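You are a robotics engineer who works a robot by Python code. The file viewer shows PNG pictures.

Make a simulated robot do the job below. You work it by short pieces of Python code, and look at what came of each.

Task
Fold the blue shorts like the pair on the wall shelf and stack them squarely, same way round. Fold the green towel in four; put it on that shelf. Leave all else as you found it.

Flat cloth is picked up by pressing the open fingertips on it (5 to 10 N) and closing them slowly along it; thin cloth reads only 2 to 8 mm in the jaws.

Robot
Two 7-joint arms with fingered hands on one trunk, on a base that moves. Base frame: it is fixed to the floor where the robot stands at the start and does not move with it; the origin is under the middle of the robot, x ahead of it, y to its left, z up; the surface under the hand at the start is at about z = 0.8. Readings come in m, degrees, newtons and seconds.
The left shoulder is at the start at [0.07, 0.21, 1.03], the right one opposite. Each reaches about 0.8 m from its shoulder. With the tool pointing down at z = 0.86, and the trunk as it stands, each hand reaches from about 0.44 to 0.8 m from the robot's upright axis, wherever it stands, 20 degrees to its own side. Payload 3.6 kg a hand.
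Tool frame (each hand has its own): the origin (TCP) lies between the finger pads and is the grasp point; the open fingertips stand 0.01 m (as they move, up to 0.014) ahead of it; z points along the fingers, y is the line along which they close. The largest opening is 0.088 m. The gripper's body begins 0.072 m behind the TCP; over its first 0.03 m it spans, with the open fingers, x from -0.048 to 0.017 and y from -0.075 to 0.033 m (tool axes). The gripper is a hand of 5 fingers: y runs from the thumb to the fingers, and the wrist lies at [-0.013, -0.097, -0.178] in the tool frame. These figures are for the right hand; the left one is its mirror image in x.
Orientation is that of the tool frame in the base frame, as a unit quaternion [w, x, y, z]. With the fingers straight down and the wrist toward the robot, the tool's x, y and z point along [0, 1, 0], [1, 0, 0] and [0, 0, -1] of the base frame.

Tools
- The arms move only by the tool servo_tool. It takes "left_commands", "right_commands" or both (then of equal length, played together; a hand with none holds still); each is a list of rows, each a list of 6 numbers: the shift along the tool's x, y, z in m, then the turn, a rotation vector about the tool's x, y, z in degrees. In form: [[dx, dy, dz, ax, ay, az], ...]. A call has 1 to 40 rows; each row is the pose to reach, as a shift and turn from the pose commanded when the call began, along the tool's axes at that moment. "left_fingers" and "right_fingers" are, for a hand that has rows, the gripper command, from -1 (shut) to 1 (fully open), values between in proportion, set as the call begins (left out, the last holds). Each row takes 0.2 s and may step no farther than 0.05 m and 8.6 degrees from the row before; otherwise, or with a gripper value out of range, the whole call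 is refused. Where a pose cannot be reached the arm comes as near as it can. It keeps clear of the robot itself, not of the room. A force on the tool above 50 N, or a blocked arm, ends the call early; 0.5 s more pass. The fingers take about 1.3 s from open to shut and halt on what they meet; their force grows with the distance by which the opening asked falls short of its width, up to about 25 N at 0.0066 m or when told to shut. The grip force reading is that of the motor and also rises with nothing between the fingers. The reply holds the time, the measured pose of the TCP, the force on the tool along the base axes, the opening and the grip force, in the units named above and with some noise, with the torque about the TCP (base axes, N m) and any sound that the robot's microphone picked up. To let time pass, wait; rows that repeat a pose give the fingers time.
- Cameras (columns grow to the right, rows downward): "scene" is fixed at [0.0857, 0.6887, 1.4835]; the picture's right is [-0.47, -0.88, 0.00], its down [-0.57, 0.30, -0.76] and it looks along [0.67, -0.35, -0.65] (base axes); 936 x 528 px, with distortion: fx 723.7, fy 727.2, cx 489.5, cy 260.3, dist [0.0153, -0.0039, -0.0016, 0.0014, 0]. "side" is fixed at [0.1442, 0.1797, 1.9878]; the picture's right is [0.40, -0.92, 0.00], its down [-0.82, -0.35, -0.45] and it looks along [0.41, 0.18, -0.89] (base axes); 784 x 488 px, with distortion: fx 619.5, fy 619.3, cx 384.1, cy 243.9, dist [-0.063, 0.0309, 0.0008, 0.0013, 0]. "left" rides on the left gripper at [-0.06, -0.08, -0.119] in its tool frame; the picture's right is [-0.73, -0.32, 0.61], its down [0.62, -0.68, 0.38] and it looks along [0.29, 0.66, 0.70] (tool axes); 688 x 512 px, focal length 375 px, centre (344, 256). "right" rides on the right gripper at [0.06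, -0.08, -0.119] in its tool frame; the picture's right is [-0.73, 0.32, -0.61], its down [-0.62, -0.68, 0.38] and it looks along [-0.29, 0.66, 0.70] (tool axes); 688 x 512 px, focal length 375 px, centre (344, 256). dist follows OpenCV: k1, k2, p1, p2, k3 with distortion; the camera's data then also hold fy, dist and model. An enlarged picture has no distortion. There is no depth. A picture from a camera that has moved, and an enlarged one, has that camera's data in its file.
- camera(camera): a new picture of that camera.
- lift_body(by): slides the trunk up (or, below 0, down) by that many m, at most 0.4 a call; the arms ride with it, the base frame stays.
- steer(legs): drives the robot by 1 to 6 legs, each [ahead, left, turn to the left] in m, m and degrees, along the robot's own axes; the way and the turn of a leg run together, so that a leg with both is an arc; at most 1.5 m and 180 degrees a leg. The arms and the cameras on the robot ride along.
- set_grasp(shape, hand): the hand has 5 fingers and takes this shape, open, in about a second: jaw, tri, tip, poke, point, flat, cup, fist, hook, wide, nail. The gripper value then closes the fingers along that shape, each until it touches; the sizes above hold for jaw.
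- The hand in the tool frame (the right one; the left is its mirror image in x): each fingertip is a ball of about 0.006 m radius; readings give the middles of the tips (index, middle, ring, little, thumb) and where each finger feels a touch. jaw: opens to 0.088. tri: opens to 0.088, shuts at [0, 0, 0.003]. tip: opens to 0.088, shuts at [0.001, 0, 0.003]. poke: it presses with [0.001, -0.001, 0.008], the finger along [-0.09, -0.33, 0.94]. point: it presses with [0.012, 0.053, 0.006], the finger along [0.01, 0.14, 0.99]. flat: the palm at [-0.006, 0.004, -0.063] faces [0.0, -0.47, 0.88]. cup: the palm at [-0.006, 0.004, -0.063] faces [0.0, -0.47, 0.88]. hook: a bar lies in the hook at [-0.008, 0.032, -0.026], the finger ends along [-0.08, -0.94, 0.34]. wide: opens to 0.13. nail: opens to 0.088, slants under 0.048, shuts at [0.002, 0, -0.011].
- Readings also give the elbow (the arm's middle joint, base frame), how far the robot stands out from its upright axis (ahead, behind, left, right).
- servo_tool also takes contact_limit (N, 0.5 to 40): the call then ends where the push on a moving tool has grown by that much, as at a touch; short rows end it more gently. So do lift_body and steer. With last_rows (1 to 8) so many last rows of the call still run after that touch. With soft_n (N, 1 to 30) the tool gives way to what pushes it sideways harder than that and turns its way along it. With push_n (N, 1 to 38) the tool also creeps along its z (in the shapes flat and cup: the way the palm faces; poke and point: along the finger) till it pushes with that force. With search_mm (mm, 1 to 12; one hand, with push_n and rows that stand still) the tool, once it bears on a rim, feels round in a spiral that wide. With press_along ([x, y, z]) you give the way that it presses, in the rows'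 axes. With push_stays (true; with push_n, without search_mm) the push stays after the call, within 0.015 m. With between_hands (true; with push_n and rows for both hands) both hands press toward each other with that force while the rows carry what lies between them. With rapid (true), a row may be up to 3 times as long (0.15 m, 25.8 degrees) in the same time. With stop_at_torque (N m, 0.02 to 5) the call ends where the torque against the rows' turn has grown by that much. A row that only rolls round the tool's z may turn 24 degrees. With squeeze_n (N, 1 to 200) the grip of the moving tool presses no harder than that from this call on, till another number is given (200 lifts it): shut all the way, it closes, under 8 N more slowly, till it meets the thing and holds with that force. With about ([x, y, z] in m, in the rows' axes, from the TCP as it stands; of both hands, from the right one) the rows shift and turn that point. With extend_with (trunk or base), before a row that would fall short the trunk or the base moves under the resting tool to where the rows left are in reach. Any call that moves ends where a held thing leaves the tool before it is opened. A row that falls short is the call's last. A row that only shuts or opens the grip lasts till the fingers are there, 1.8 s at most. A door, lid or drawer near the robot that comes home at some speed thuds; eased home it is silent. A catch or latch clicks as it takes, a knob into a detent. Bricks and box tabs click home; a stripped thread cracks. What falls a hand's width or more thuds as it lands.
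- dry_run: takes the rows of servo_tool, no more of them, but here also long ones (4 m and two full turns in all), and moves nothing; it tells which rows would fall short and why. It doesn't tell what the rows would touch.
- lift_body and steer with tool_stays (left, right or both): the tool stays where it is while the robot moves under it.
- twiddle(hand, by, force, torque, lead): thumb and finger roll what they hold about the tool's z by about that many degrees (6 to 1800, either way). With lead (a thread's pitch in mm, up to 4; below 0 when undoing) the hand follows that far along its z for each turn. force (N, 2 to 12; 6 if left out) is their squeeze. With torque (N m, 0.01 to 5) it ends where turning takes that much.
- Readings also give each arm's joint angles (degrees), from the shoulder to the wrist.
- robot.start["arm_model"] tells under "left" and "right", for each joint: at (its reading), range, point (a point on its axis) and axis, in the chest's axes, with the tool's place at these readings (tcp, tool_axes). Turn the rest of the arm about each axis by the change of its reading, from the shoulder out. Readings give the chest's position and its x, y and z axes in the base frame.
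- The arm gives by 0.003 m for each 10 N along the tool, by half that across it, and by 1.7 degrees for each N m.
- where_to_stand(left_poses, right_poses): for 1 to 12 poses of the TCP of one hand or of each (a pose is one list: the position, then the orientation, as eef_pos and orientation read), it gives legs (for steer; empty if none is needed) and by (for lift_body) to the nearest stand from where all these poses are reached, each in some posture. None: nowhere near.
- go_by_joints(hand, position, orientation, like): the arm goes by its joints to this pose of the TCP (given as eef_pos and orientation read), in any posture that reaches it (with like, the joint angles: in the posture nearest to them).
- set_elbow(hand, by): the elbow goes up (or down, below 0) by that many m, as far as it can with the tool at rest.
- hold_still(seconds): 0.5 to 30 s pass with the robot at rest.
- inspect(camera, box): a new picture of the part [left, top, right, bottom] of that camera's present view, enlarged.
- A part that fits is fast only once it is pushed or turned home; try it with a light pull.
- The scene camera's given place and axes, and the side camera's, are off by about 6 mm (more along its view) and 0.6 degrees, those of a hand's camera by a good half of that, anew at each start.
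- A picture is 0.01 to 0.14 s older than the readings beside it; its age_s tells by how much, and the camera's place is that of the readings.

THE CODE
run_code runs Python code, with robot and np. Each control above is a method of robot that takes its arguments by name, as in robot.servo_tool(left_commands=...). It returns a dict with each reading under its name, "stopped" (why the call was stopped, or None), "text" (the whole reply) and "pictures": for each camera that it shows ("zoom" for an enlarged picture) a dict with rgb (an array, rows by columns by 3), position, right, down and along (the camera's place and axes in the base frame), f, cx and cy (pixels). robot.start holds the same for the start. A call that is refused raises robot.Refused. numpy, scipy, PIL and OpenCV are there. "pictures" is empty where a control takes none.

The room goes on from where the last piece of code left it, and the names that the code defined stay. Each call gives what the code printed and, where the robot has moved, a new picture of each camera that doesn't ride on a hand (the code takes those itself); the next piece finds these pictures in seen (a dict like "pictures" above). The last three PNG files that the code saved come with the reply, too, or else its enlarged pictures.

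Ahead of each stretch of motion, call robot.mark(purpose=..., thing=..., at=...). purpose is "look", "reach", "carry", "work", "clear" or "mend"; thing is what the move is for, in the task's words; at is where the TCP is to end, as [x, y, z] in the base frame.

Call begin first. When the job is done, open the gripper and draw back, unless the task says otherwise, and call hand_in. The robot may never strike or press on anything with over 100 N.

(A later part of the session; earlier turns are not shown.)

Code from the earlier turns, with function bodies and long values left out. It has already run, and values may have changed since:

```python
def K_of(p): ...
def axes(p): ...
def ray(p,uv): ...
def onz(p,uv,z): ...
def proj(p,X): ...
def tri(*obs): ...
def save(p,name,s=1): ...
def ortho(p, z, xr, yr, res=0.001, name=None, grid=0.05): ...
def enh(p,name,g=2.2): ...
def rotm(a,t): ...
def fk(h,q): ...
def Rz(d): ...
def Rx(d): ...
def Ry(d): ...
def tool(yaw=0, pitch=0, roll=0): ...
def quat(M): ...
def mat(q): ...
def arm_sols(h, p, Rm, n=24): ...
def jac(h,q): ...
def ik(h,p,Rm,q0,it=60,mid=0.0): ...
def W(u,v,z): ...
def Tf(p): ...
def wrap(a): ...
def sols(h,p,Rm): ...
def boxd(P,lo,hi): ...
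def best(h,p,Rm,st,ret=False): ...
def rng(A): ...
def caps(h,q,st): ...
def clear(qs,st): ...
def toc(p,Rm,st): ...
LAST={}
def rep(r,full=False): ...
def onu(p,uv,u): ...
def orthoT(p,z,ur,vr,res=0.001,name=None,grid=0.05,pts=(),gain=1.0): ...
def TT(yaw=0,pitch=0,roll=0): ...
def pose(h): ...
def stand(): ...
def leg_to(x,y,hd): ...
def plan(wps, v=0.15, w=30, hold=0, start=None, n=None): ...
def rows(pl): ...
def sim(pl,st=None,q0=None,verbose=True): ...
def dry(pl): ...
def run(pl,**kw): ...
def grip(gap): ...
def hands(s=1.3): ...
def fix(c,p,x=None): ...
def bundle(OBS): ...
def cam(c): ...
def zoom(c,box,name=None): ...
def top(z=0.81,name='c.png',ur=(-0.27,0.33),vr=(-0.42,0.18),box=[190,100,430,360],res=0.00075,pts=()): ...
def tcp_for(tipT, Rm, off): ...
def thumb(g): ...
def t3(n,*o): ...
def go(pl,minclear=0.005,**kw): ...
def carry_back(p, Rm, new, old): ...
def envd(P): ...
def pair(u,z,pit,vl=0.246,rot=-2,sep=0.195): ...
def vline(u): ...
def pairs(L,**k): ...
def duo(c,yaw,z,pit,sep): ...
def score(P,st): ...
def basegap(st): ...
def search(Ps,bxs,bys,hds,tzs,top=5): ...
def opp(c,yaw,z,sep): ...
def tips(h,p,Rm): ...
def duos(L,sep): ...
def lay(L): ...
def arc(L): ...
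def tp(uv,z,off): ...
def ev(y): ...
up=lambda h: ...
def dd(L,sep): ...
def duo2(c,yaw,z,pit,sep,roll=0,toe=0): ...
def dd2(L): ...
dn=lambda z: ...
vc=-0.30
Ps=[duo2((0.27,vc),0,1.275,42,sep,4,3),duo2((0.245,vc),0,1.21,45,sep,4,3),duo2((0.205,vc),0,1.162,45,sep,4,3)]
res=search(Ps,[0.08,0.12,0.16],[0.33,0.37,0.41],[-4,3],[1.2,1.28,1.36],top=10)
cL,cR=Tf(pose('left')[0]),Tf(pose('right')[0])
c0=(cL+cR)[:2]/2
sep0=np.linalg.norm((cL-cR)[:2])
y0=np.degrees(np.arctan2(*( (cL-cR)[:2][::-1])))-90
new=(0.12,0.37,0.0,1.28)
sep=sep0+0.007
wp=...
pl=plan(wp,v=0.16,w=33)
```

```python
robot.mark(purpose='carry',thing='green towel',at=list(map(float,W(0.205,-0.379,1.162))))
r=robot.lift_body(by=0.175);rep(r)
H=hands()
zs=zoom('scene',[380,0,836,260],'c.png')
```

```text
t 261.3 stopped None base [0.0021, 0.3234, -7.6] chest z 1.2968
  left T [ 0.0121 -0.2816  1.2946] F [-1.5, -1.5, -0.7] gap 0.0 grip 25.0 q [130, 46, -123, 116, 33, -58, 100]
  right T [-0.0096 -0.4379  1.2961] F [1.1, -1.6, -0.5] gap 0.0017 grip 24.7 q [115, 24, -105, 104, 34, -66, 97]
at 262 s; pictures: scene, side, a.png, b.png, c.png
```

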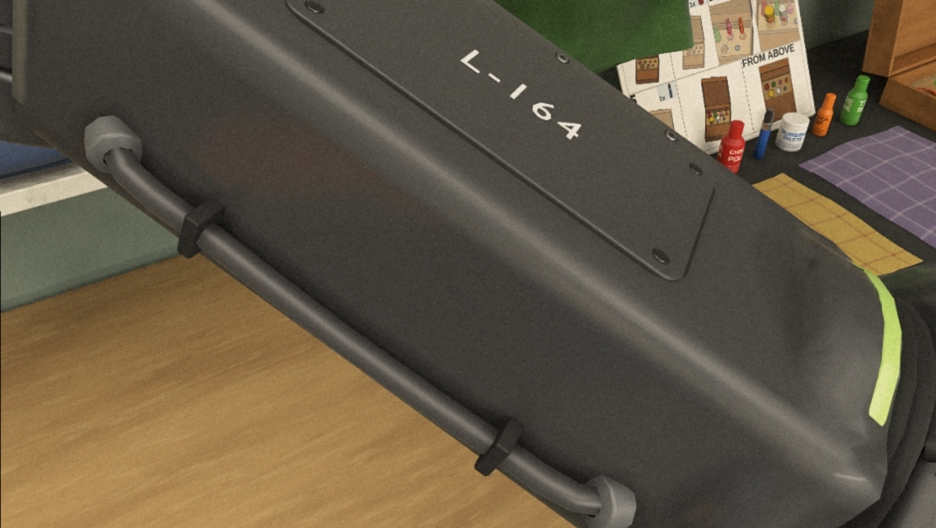

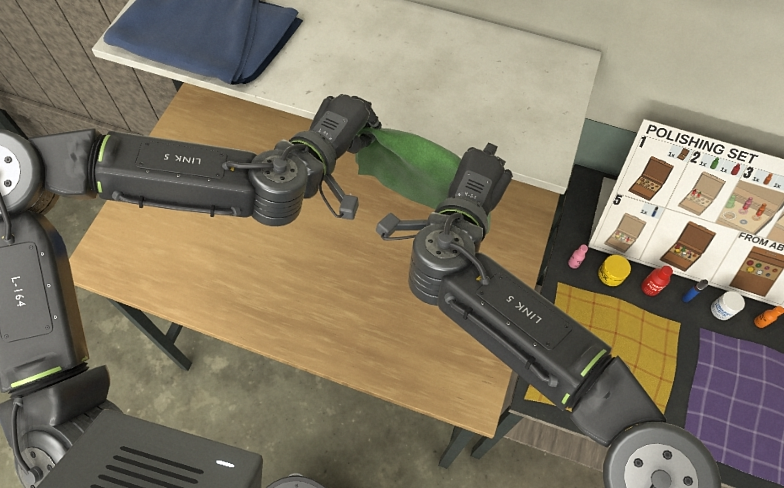

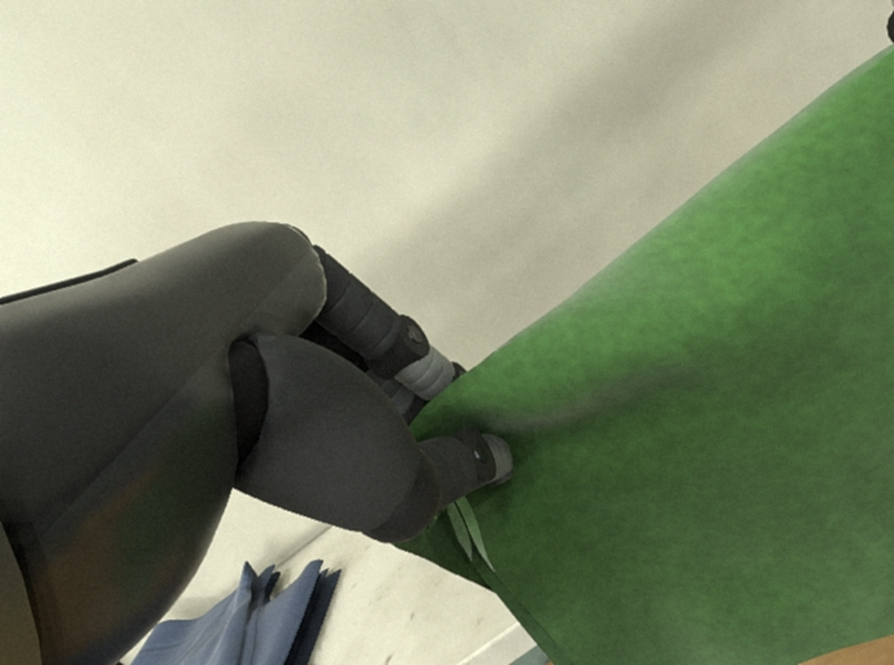

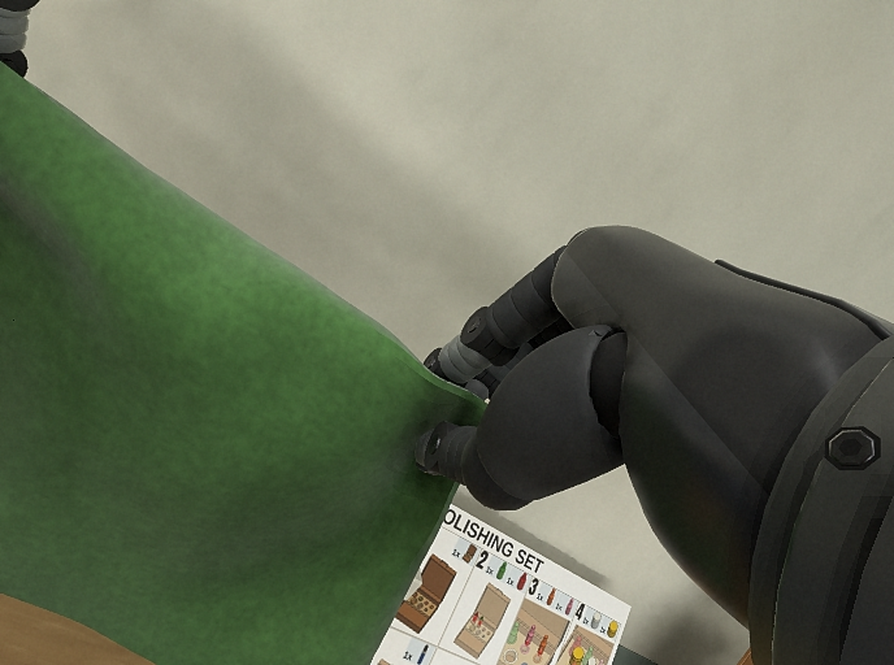

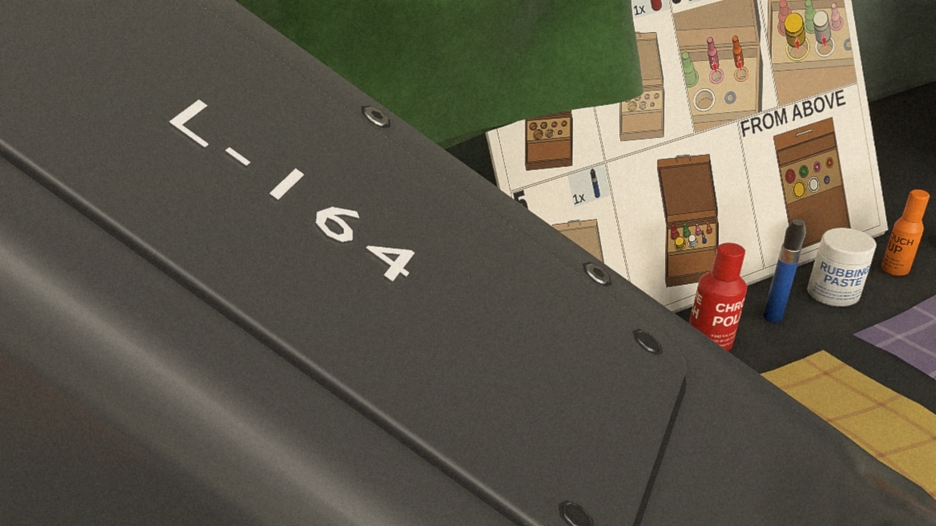

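```python
sc=cam('scene');sd=cam('side')
for z in (1.15,1.16,1.17,1.18,1.19):
    print(z,np.round(Tf(onz(sc,(693,47),z)),3),np.round(Tf(onz(sd,(357,170),z)),3),np.round(Tf(onz(sd,(410,199),z)),3),np.round(Tf(onz(H['right'],(60,477),z)),3),np.round(Tf(onz(H['left'],(660,494),z)),3))
new=(0.12,0.335,-1.0,1.297);print(basegap(new),leg_to(*new[:3]))
vc=-0.29
Ps=[duo2((0.30,vc),0,1.29,42,sep,4,3),duo2((0.26,vc),0,1.215,45,sep,4,3),duo2((0.205,vc),0,1.162,45,sep,4,3)]
print([score(P,new) for P in Ps])
```

```text
1.15 [ 0.019 -0.533  1.15 ] [ 0.026 -0.247  1.15 ] [ 0.004 -0.346  1.15 ] [ 0.011 -0.389  1.15 ] [ 0.011 -0.337  1.15 ]
1.16 [ 0.003 -0.516  1.16 ] [ 0.02 -0.25  1.16] [-0.002 -0.347  1.16 ] [ 0.003 -0.388  1.16 ] [ 0.004 -0.335  1.16 ]
1.17 [-0.013 -0.499  1.17 ] [ 0.014 -0.252  1.17 ] [-0.008 -0.349  1.17 ] [-0.005 -0.387  1.17 ] [-0.003 -0.334  1.17 ]
1.18 [-0.029 -0.482  1.18 ] [ 0.008 -0.255  1.18 ] [-0.014 -0.35   1.18 ] [-0.012 -0.386  1.18 ] [-0.01  -0.333  1.18 ]
1.19 [-0.045 -0.465  1.19 ] [ 0.002 -0.258  1.19 ] [-0.019 -0.352  1.19 ] [-0.02  -0.385  1.19 ] [-0.017 -0.331  1.19 ]
0.08469891656020584 [0.11676291925958335, 0.02041862663230102, 6.6]
[0.57, 0.57, 0.53]
at 262 s; pictures: none, as the robot has not moved
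```

```python
r=robot.steer(legs=[leg_to(*new[:3])]);rep(r)
wp=dd2([((0.22,vc),0,1.293,41,sep,4,3),((0.305,vc),0,1.283,44,sep,4,3),((0.308,vc),0,1.262,45,sep,4,3),((0.272,vc),0,1.222,46,sep,4,3),((0.228,vc),0,1.182,46,sep,4,3),((0.205,vc),0,1.166,46,sep,4,3)])
pl=plan(wp,v=0.12,w=30)
sim(pl);print(dry(pl)['text'][:600])
```

```text
t 264.4 stopped None base [0.1257, 0.3377, -1.3] chest z 1.2965
  left T [ 0.123  -0.2055  1.2962] F [-0.9, -1.3, -0.6] gap 0.0 grip 25.4 q [130, 46, -123, 116, 33, -58, 100]
  right T [ 0.119  -0.3635  1.2975] F [1.1, -1.6, 0.1] gap 0.0017 grip 25.2 q [115, 24, -105, 104, 34, -66, 97]
sim rows 16 err 0.0 {'left': 0.019, 'right': 0.019, 'arms': -0.004} {'left': [83, 42, -94, 97, -4, -56, 100], 'right': [82, 20, -92, 83, -3, -56, 96]}
dry: every row is in reach
left fingertips at the last pose, as now bent (base frame): [[0.829, 0.475, 1.167], [0.828, 0.491, 1.163], [0.822, 0.504, 1.164], [0.816, 0.517, 1.17], [0.816, 0.477, 1.156]]
right fingertips at the last pose, as now bent (base frame): [[0.842, 0.332, 1.17], [0.845, 0.317, 1.172], [0.836, 0.302, 1.165], [0.831, 0.288, 1.172], [0.828, 0.32, 1.16]]
every row is in reach
left fingertips at the last pose, as now bent (base frame): [[0.829, 0.475, 1.167], [0.828, 0.491, 1.163], [0.822, 0.504, 1.164], [0.816, 0.517, 1.17], [0.816, 0.477, 1.156]]
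right fingertips at the last pose, as now bent (base frame): [[0.842, 0.332, 1.17], [0.845, 0.317, 1.172], [0.836, 0.302, 1.165], [0.831, 0.288, 1.172], [0.828, 0.32, 1.16]]
at 265 s; pictures: scene, side
```

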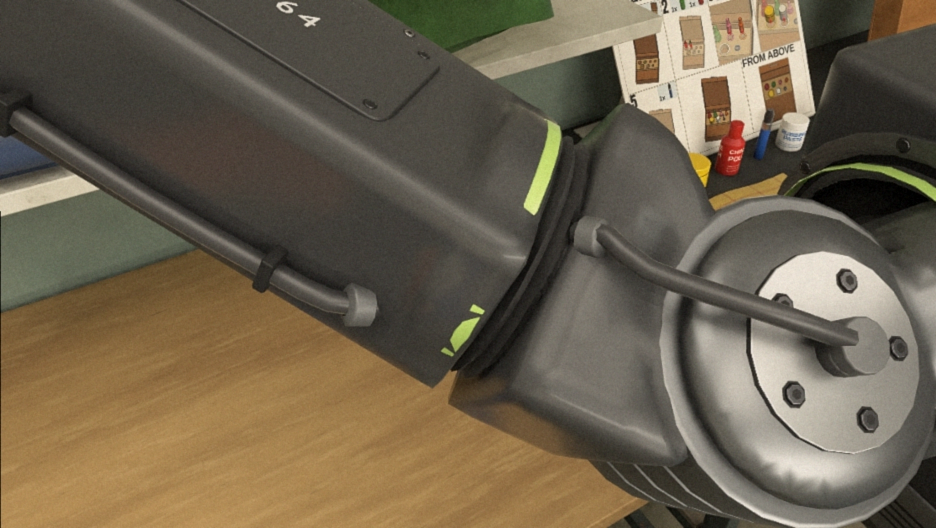

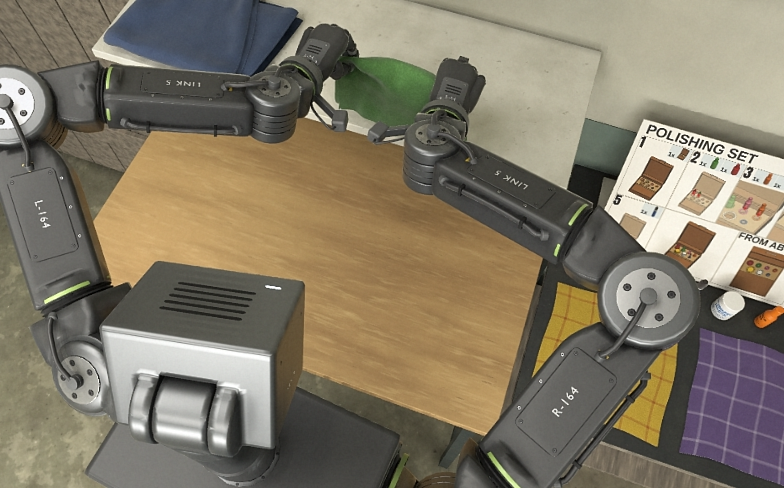

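```python
wp=dd2([((0.22,vc),0,1.296,41,sep,4,3),((0.315,vc),0,1.292,44,sep,4,3),((0.326,vc),0,1.274,45,sep,4,3),((0.305,vc),0,1.248,46,sep,4,3),((0.268,vc),0,1.222,46,sep,4,3)])
pl=plan(wp,v=0.12,w=30)
robot.mark(purpose='carry',thing='green towel',at=list(map(float,W(0.205,vc-sep/2,1.164))))
r=go(pl,minclear=-0.008)
H=hands()
zd=zoom('side',[290,0,540,156],'c.png')
```

```text
sim rows 14 err 0.0 {'left': 0.073, 'right': 0.073, 'arms': -0.004} {'left': [91, 35, -96, 80, 7, -46, 94], 'right': [90, 11, -95, 63, 8, -44, 93]}
t 268.4 stopped None base [0.1256, 0.3377, -1.3] chest z 1.2972
  left T [ 0.2692 -0.2116  1.2223] F [-0.6, -1.4, -0.3] gap 0.0 grip 24.9 q [105, 32, -117, 82, 8, -46, 111]
  right T [ 0.2691 -0.368   1.222 ] F [1.9, -2.1, 0.6] gap 0.0017 grip 25.1 q [93, 12, -99, 65, 9, -44, 97]
at 268 s; pictures: scene, side, a.png, b.png, c.png
```

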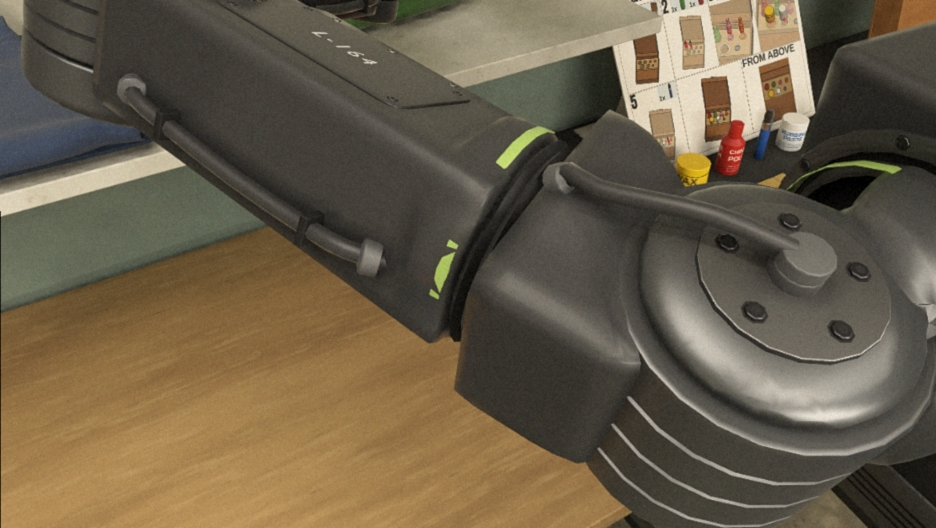

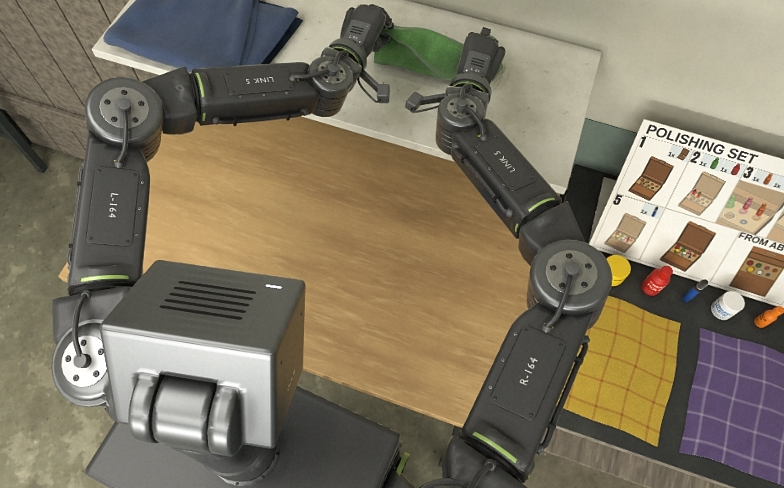

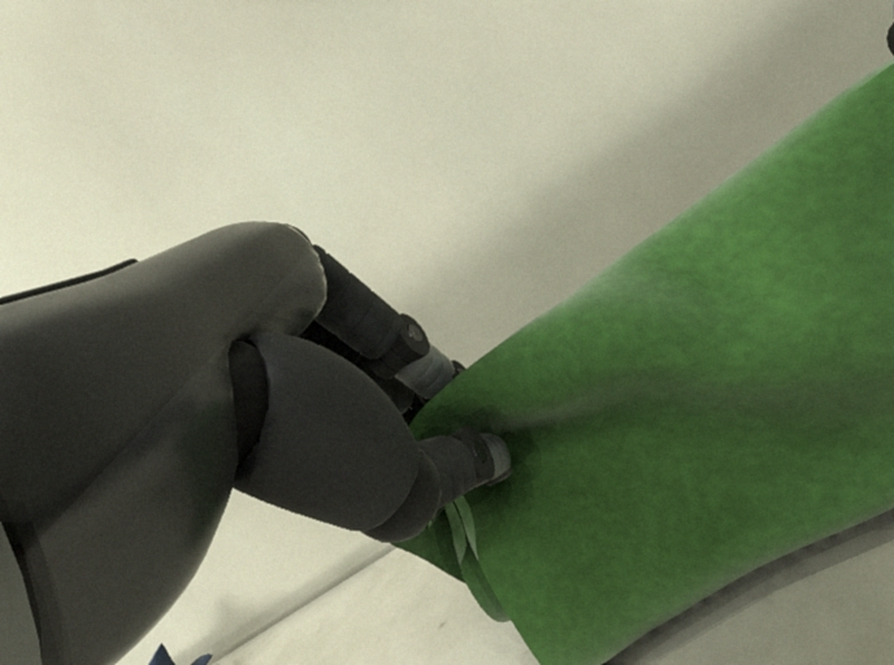

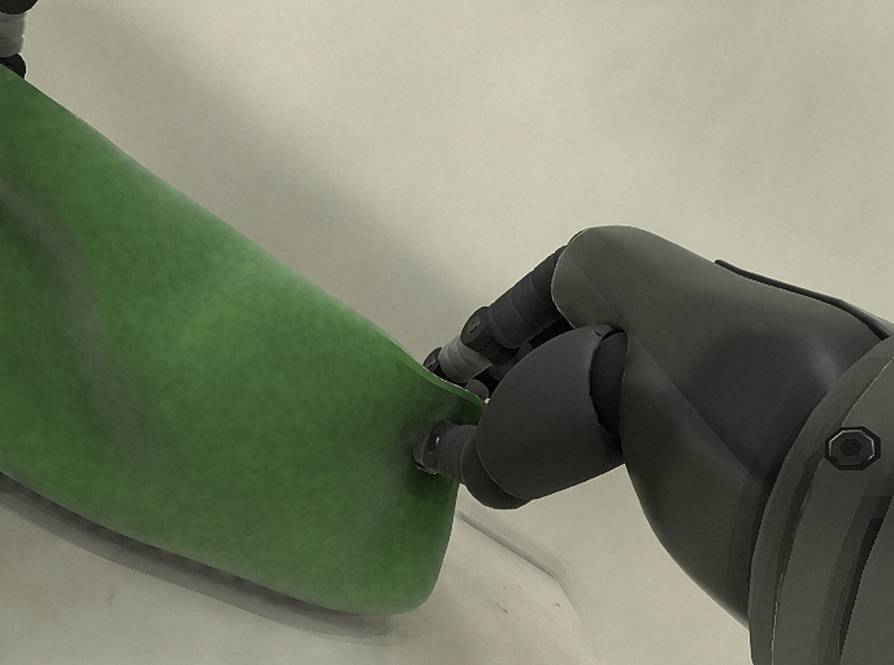

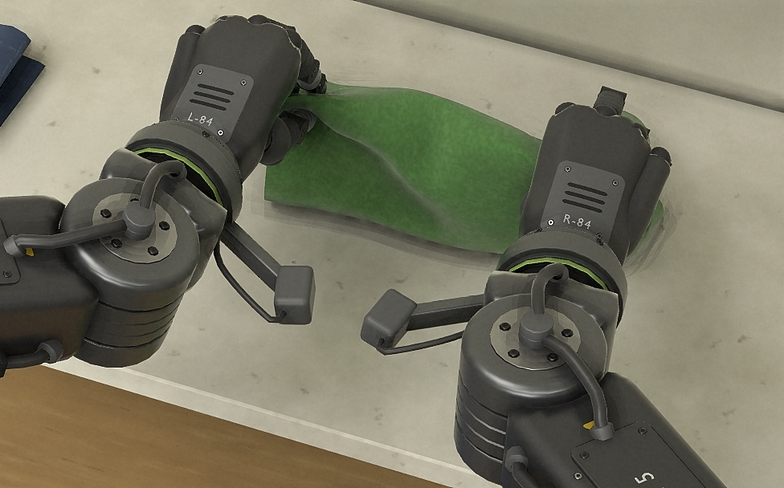

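```python
for z in (1.14,1.15,1.16,1.17):
    print(z,np.round(Tf(onz(zd,(267,200),z)),3),np.round(Tf(onz(zd,(450,246),z)),3),np.round(Tf(onz(H['right'],(200/1.3,572/1.3),z)),3),np.round(Tf(onz(H['right'],(380/1.3,615/1.3),z)),3),np.round(Tf(onz(H['left'],(750/1.3,573/1.3),z)),3))
za=zoom('left',[300,330,560,512],'a.png')
zb=zoom('scene',[380,0,600,60],'b.png')
```

```text
1.14 [ 0.262 -0.19   1.14 ] [ 0.266 -0.303  1.14 ] [ 0.275 -0.336  1.14 ] [ 0.299 -0.407  1.14 ] [ 0.271 -0.253  1.14 ]
1.15 [ 0.253 -0.194  1.15 ] [ 0.257 -0.305  1.15 ] [ 0.261 -0.335  1.15 ] [ 0.283 -0.399  1.15 ] [ 0.258 -0.254  1.15 ]
1.16 [ 0.244 -0.197  1.16 ] [ 0.248 -0.307  1.16 ] [ 0.248 -0.333  1.16 ] [ 0.268 -0.391  1.16 ] [ 0.246 -0.255  1.16 ]
1.17 [ 0.235 -0.2    1.17 ] [ 0.239 -0.309  1.17 ] [ 0.235 -0.331  1.17 ] [ 0.252 -0.383  1.17 ] [ 0.233 -0.255  1.17 ]
at 268 s; pictures: a.png, b.png
```

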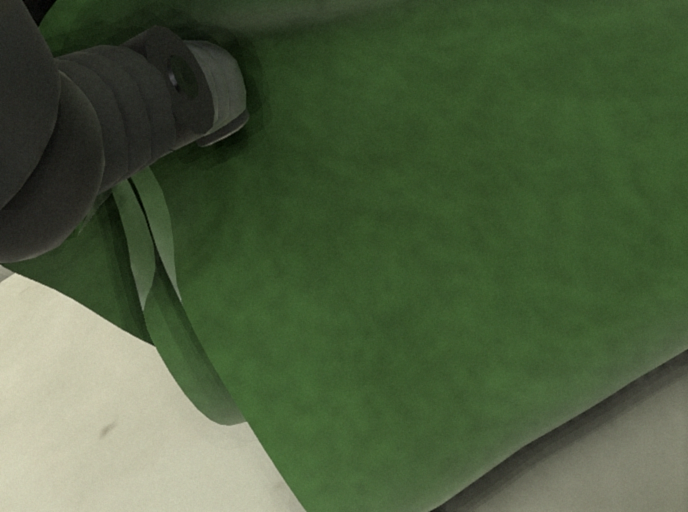

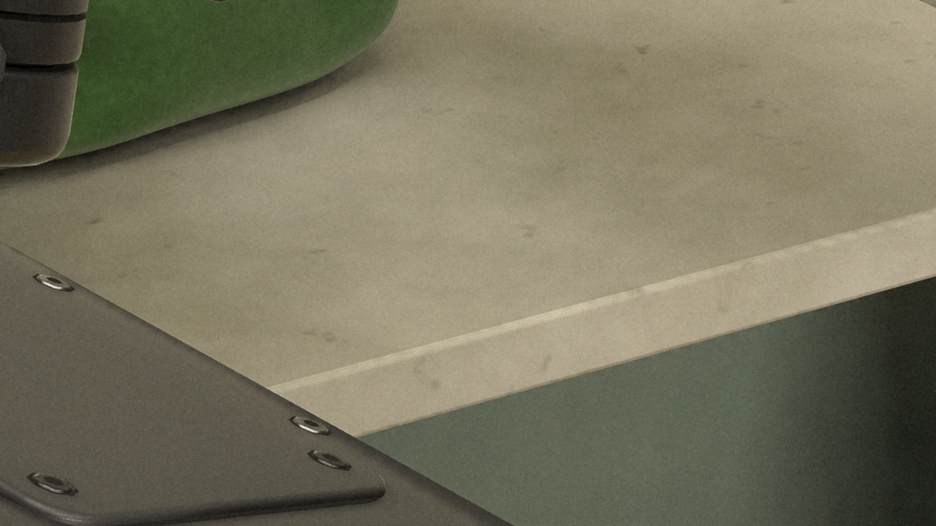

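```python
wp=dd2([((0.232,vc),0,1.203,46,sep,4,3),((0.204,vc),0,1.179,46,sep,4,3),((0.192,vc),0,1.166,46,sep,4,3)])
pl=plan(wp,v=0.08,w=30)
r=go(pl,minclear=-0.008,contact_limit=None) if False else go(pl,minclear=-0.008)
H=hands()
zd=zoom('side',[290,0,540,156],'c.png')
```

```text
sim rows 8 err 0.0 {'left': 0.019, 'right': 0.019, 'arms': -0.005} {'left': [89, 43, -103, 101, -3, -59, 105], 'right': [82, 21, -93, 87, -3, -59, 97]}
t 270.4 stopped None base [0.1256, 0.3377, -1.3] chest z 1.2974
  left T [ 0.1899 -0.2108  1.1684] F [-2.1, -1.2, 5.5] gap 0.0 grip 24.9 q [102, 40, -119, 102, -2, -60, 117]
  right T [ 0.1906 -0.369   1.167 ] F [1.8, -1.5, 2.6] gap 0.0016 grip 25.3 q [88, 21, -102, 89, -1, -60, 104]
at 270 s; pictures: scene, side, a.png, b.png, c.png
```

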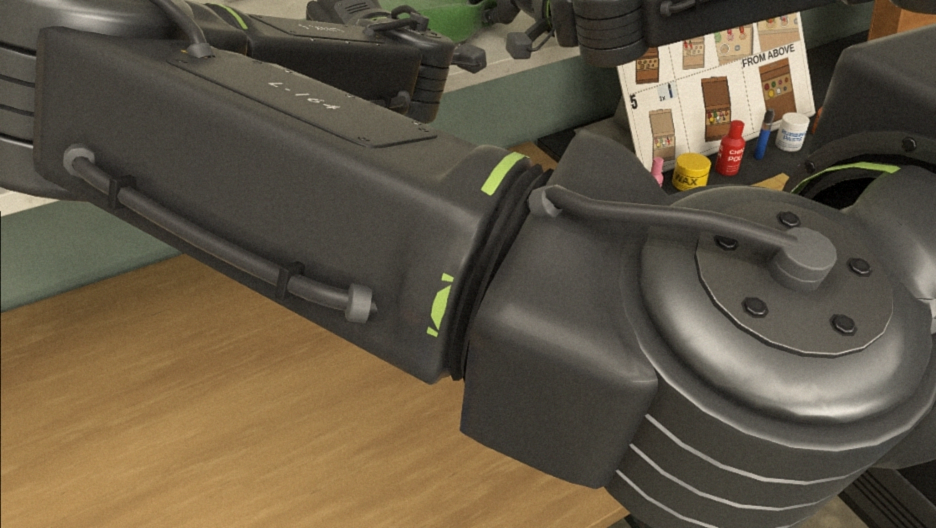

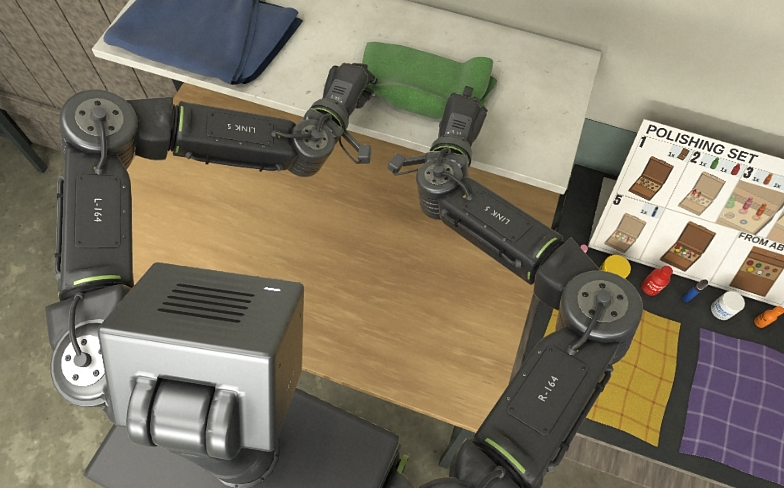

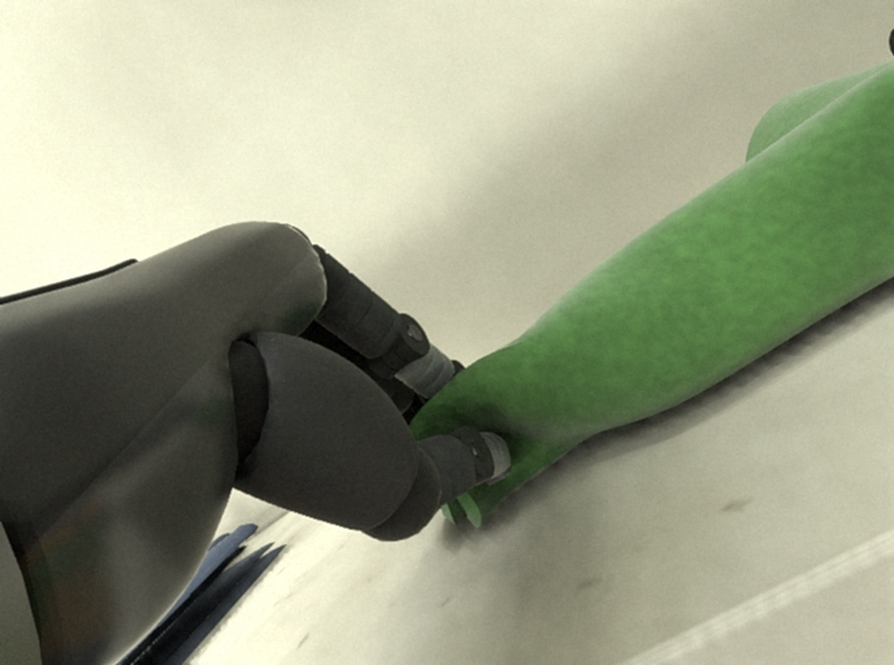

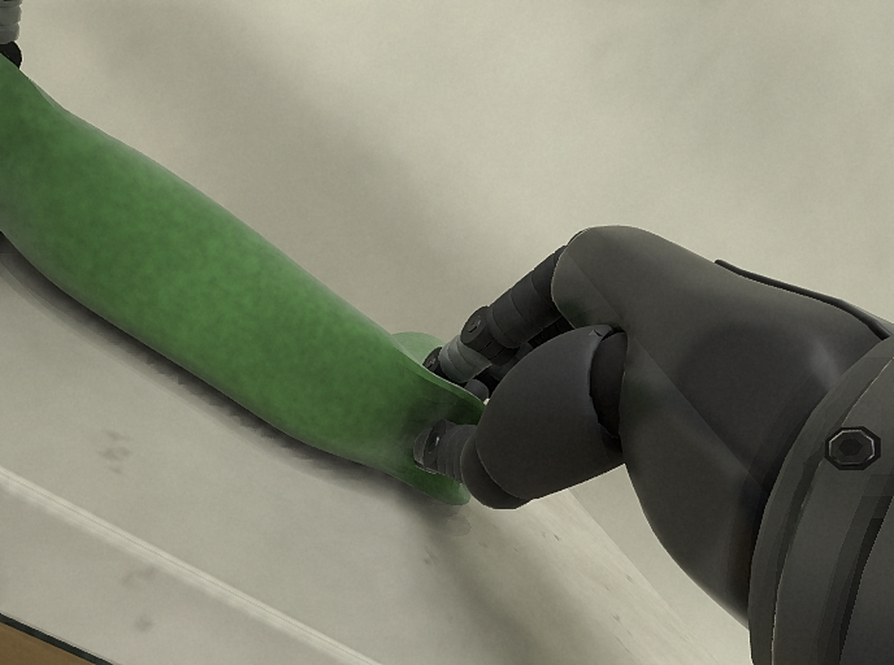

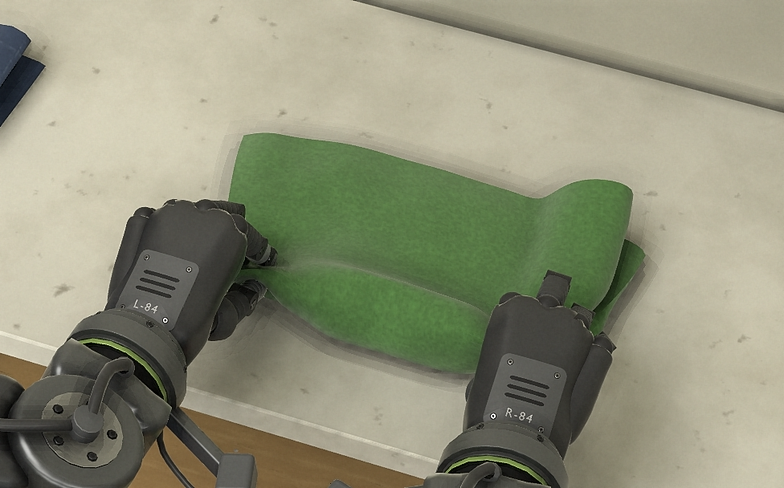

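```python
robot.mark(purpose='clear',thing='green towel',at=list(map(float,W(0.06,-0.369,1.195))))
L=[[0,y,-0.003,0,0,0] for y in (0.010,0.019,0.026,0.030,0.030)]
r=robot.servo_tool(left_commands=L,right_commands=L,left_fingers=grip(0.06),right_fingers=grip(0.06));rep(r)
H=hands()
zd=zoom('side',[290,0,540,156],'c.png')
for h in ('left','right'):
    p,Rm_=pose(h)
    print(h,[np.round(Tf(p+Rm_@np.array(t)),3).tolist() for t in LAST[h+'_fingertips']])
```

```text
t 272.0 stopped None base [0.1256, 0.3377, -1.3] chest z 1.2974
  left T [ 0.2101 -0.2106  1.189 ] F [-1.8, -0.6, -0.2] gap 0.0579 grip 0.0 q [103, 39, -118, 98, 2, -56, 114]
  right T [ 0.2103 -0.3693  1.1893] F [0.7, -1.7, -0.3] gap 0.0598 grip 0.1 q [90, 19, -100, 84, 3, -56, 101]
left [[0.237, -0.215, 1.214], [0.237, -0.202, 1.212], [0.237, -0.187, 1.214], [0.23, -0.175, 1.222], [0.186, -0.211, 1.161]]
right [[0.238, -0.364, 1.213], [0.24, -0.379, 1.212], [0.237, -0.393, 1.214], [0.229, -0.406, 1.218], [0.186, -0.369, 1.161]]
at 272 s; pictures: scene, side, a.png, b.png, c.png
```

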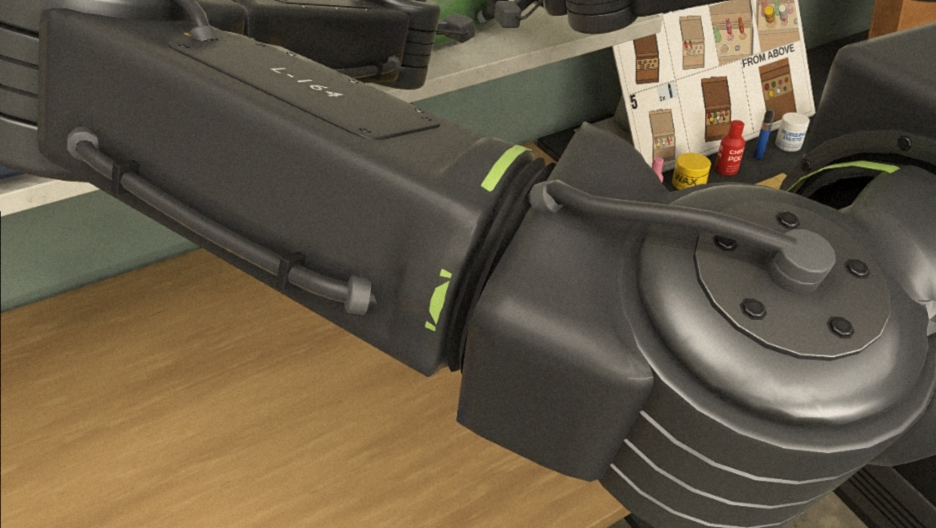

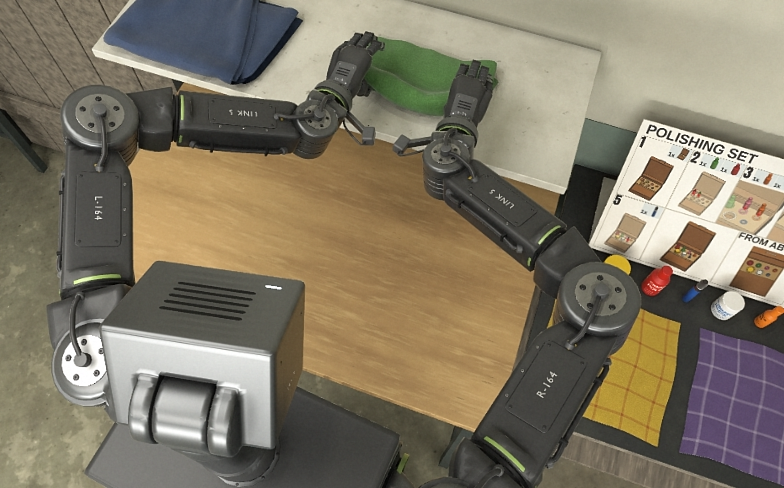

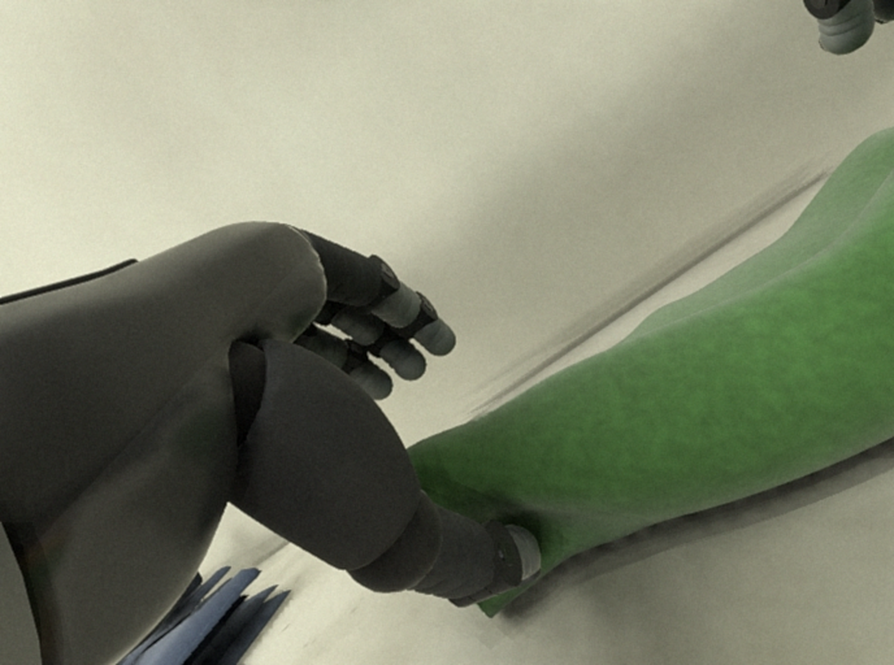

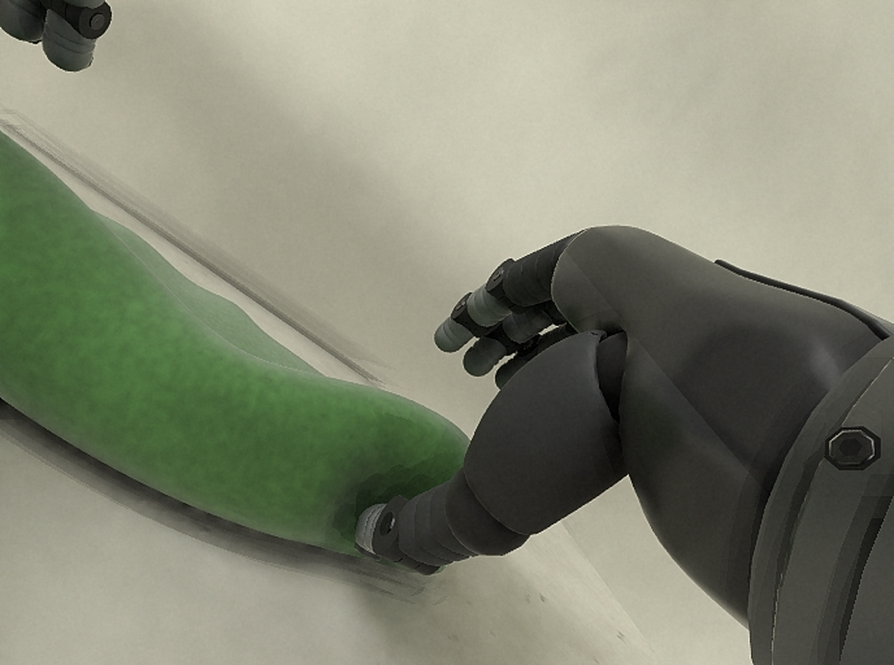

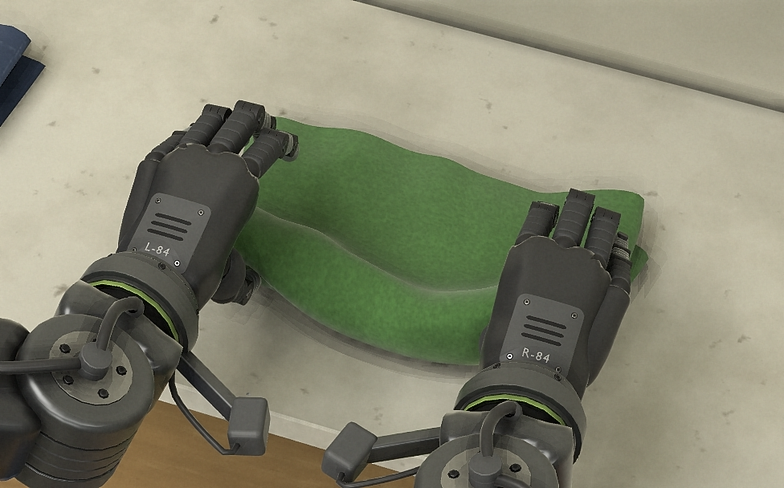

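```python
r=robot.steer(legs=[[-0.15,0,0]]);rep(r)
H=hands()
zd=zoom('side',[330,10,540,141],'c.png')
```

```text
t 274.2 stopped None base [-0.0249, 0.336, -1.4] chest z 1.2972
  left T [ 0.0617 -0.1997  1.1879] F [-1.4, -1.4, -0.1] gap 0.0579 grip 0.0 q [103, 39, -118, 98, 2, -56, 114]
  right T [ 0.0615 -0.3582  1.1881] F [-0.1, -1.9, 0.7] gap 0.0597 grip 0.0 q [90, 19, -100, 84, 3, -56, 101]
at 274 s; pictures: scene, side, a.png, b.png, c.png
```

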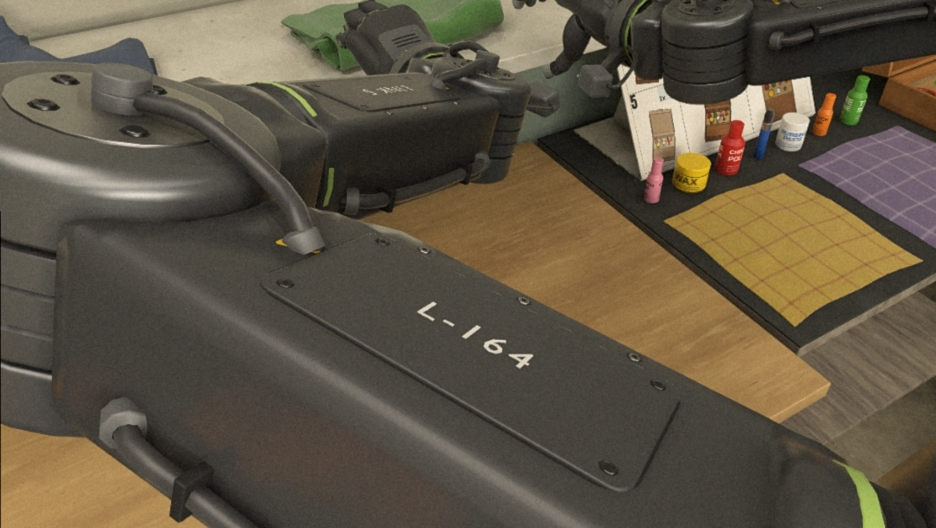

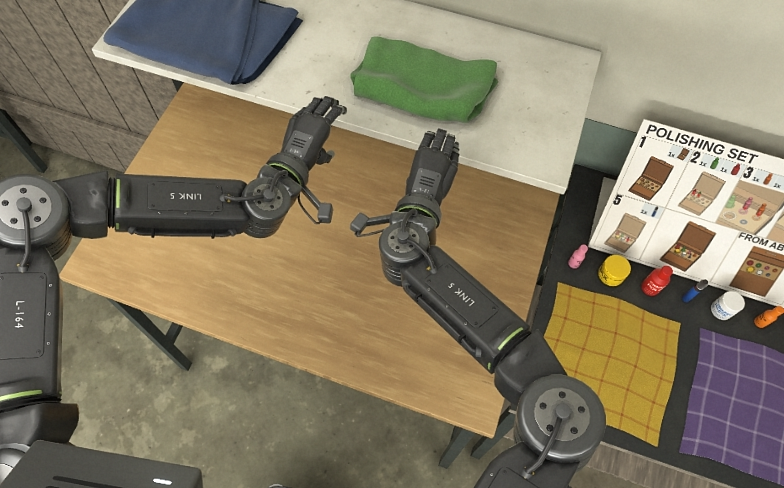

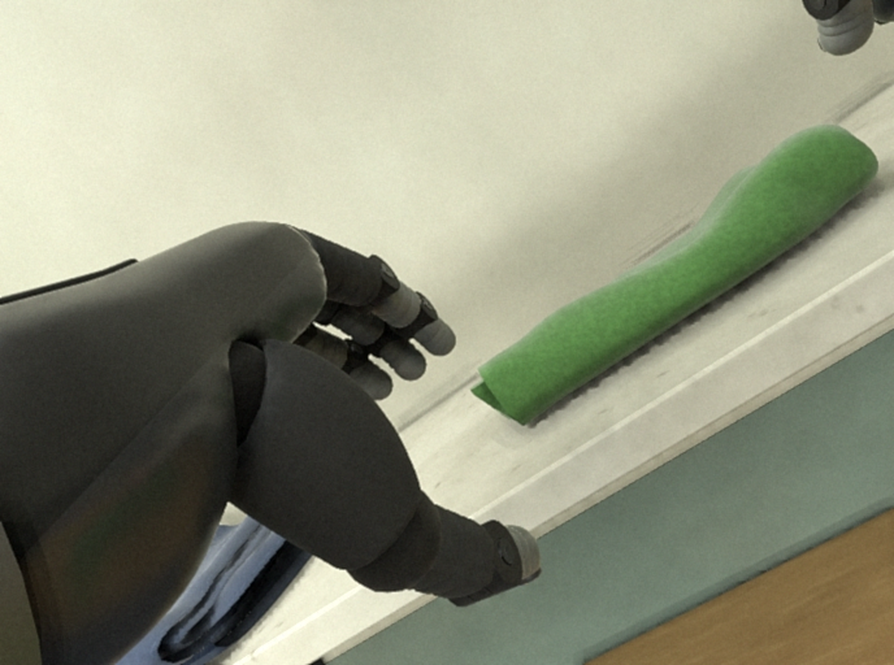

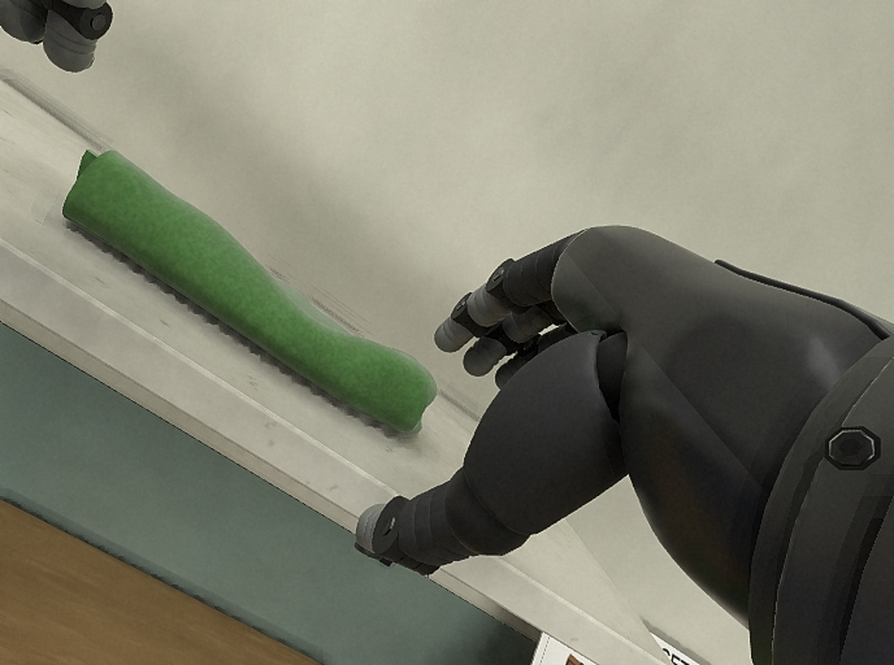

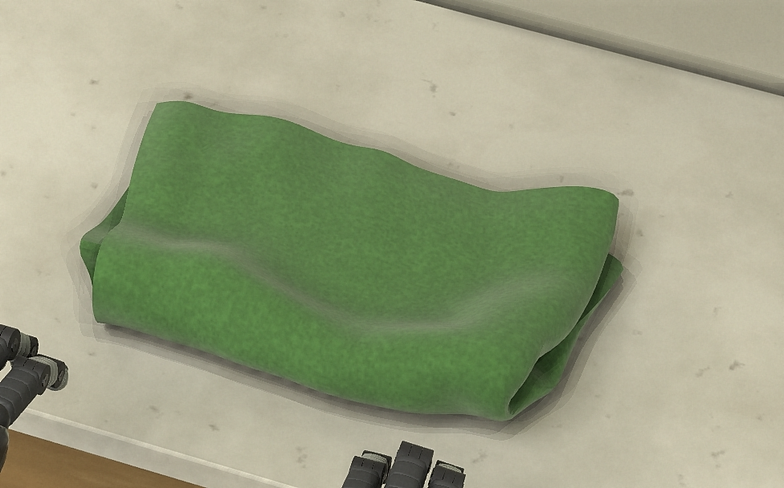

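```python
orthoT(zd,1.15,(0.10,0.38),(-0.45,-0.14),0.0004,'a.png',grid=0.02)
zs=zoom('scene',[270,0,420,85],'b.png')
zs2=zoom('scene',[380,0,530,85],'c.png')
```

```text
at 274 s; pictures: a.png, b.png, c.png
```

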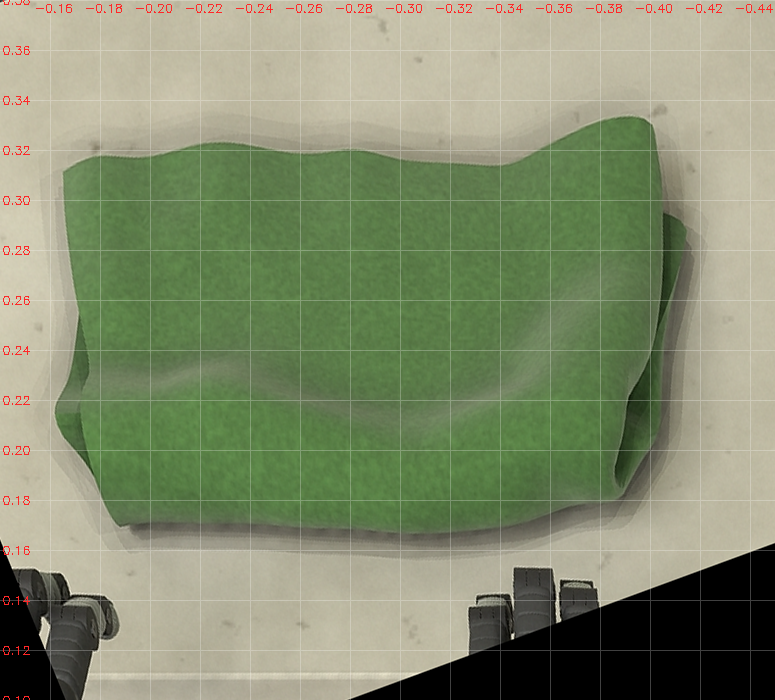

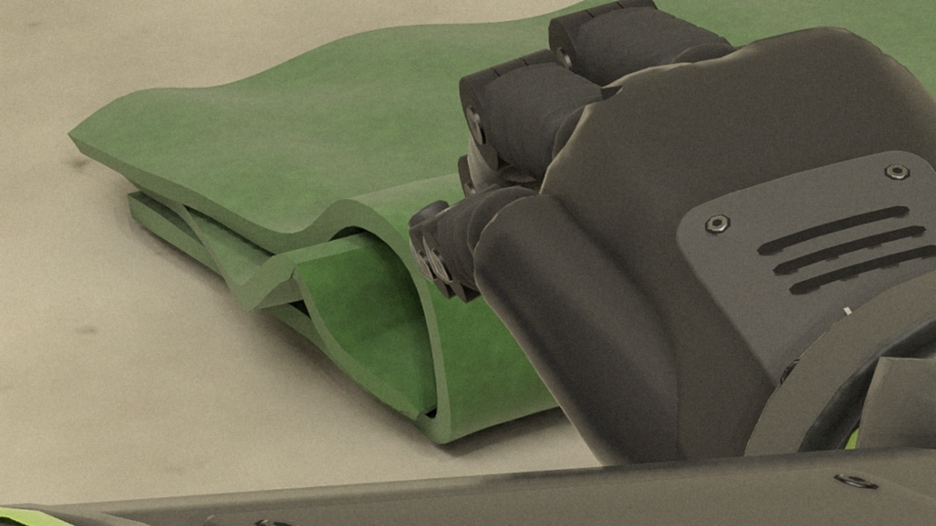

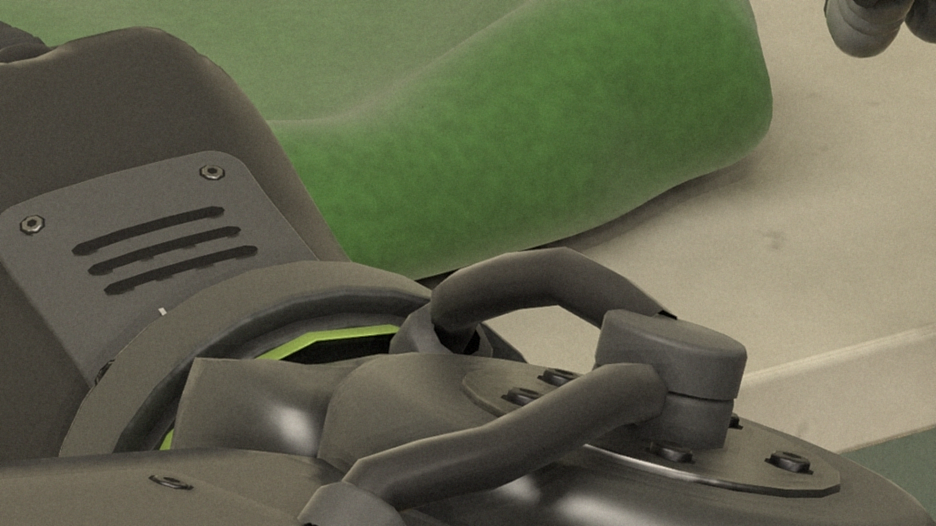

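```python
t3('top free corner',(zs,(70,135)),(zd,(157,104)))
def at_u(p,uv,u):
    a=Tf(onz(p,uv,1.0));b=Tf(onz(p,uv,1.1));t=(u-a[0])/(b[0]-a[0]);return np.round(a+t*(b-a),3)
print('low free corner',np.round(Tf(onz(zs,(130,205),1.143)),3))
print('heights',at_u(H['left'],(830/1.3,125/1.3),0.21),at_u(H['left'],(560/1.3,310/1.3),0.205),at_u(H['right'],(380/1.3,345/1.3),0.21))
za=zoom('side',[80,0,330,110],'a.png')
zb=zoom('side',[540,100,784,470],'b.png')
zc=zoom('left',[80,380,300,512],'c.png')
```

```text
top free corner [ 0.304  -0.1682  1.1571] [0.0001, 0.0001]
low free corner [ 0.301 -0.176  1.143]
heights [ 0.21  -0.399  1.176] [ 0.205 -0.239  1.18 ] [ 0.21  -0.35   1.178]
at 274 s; pictures: a.png, b.png, c.png
```

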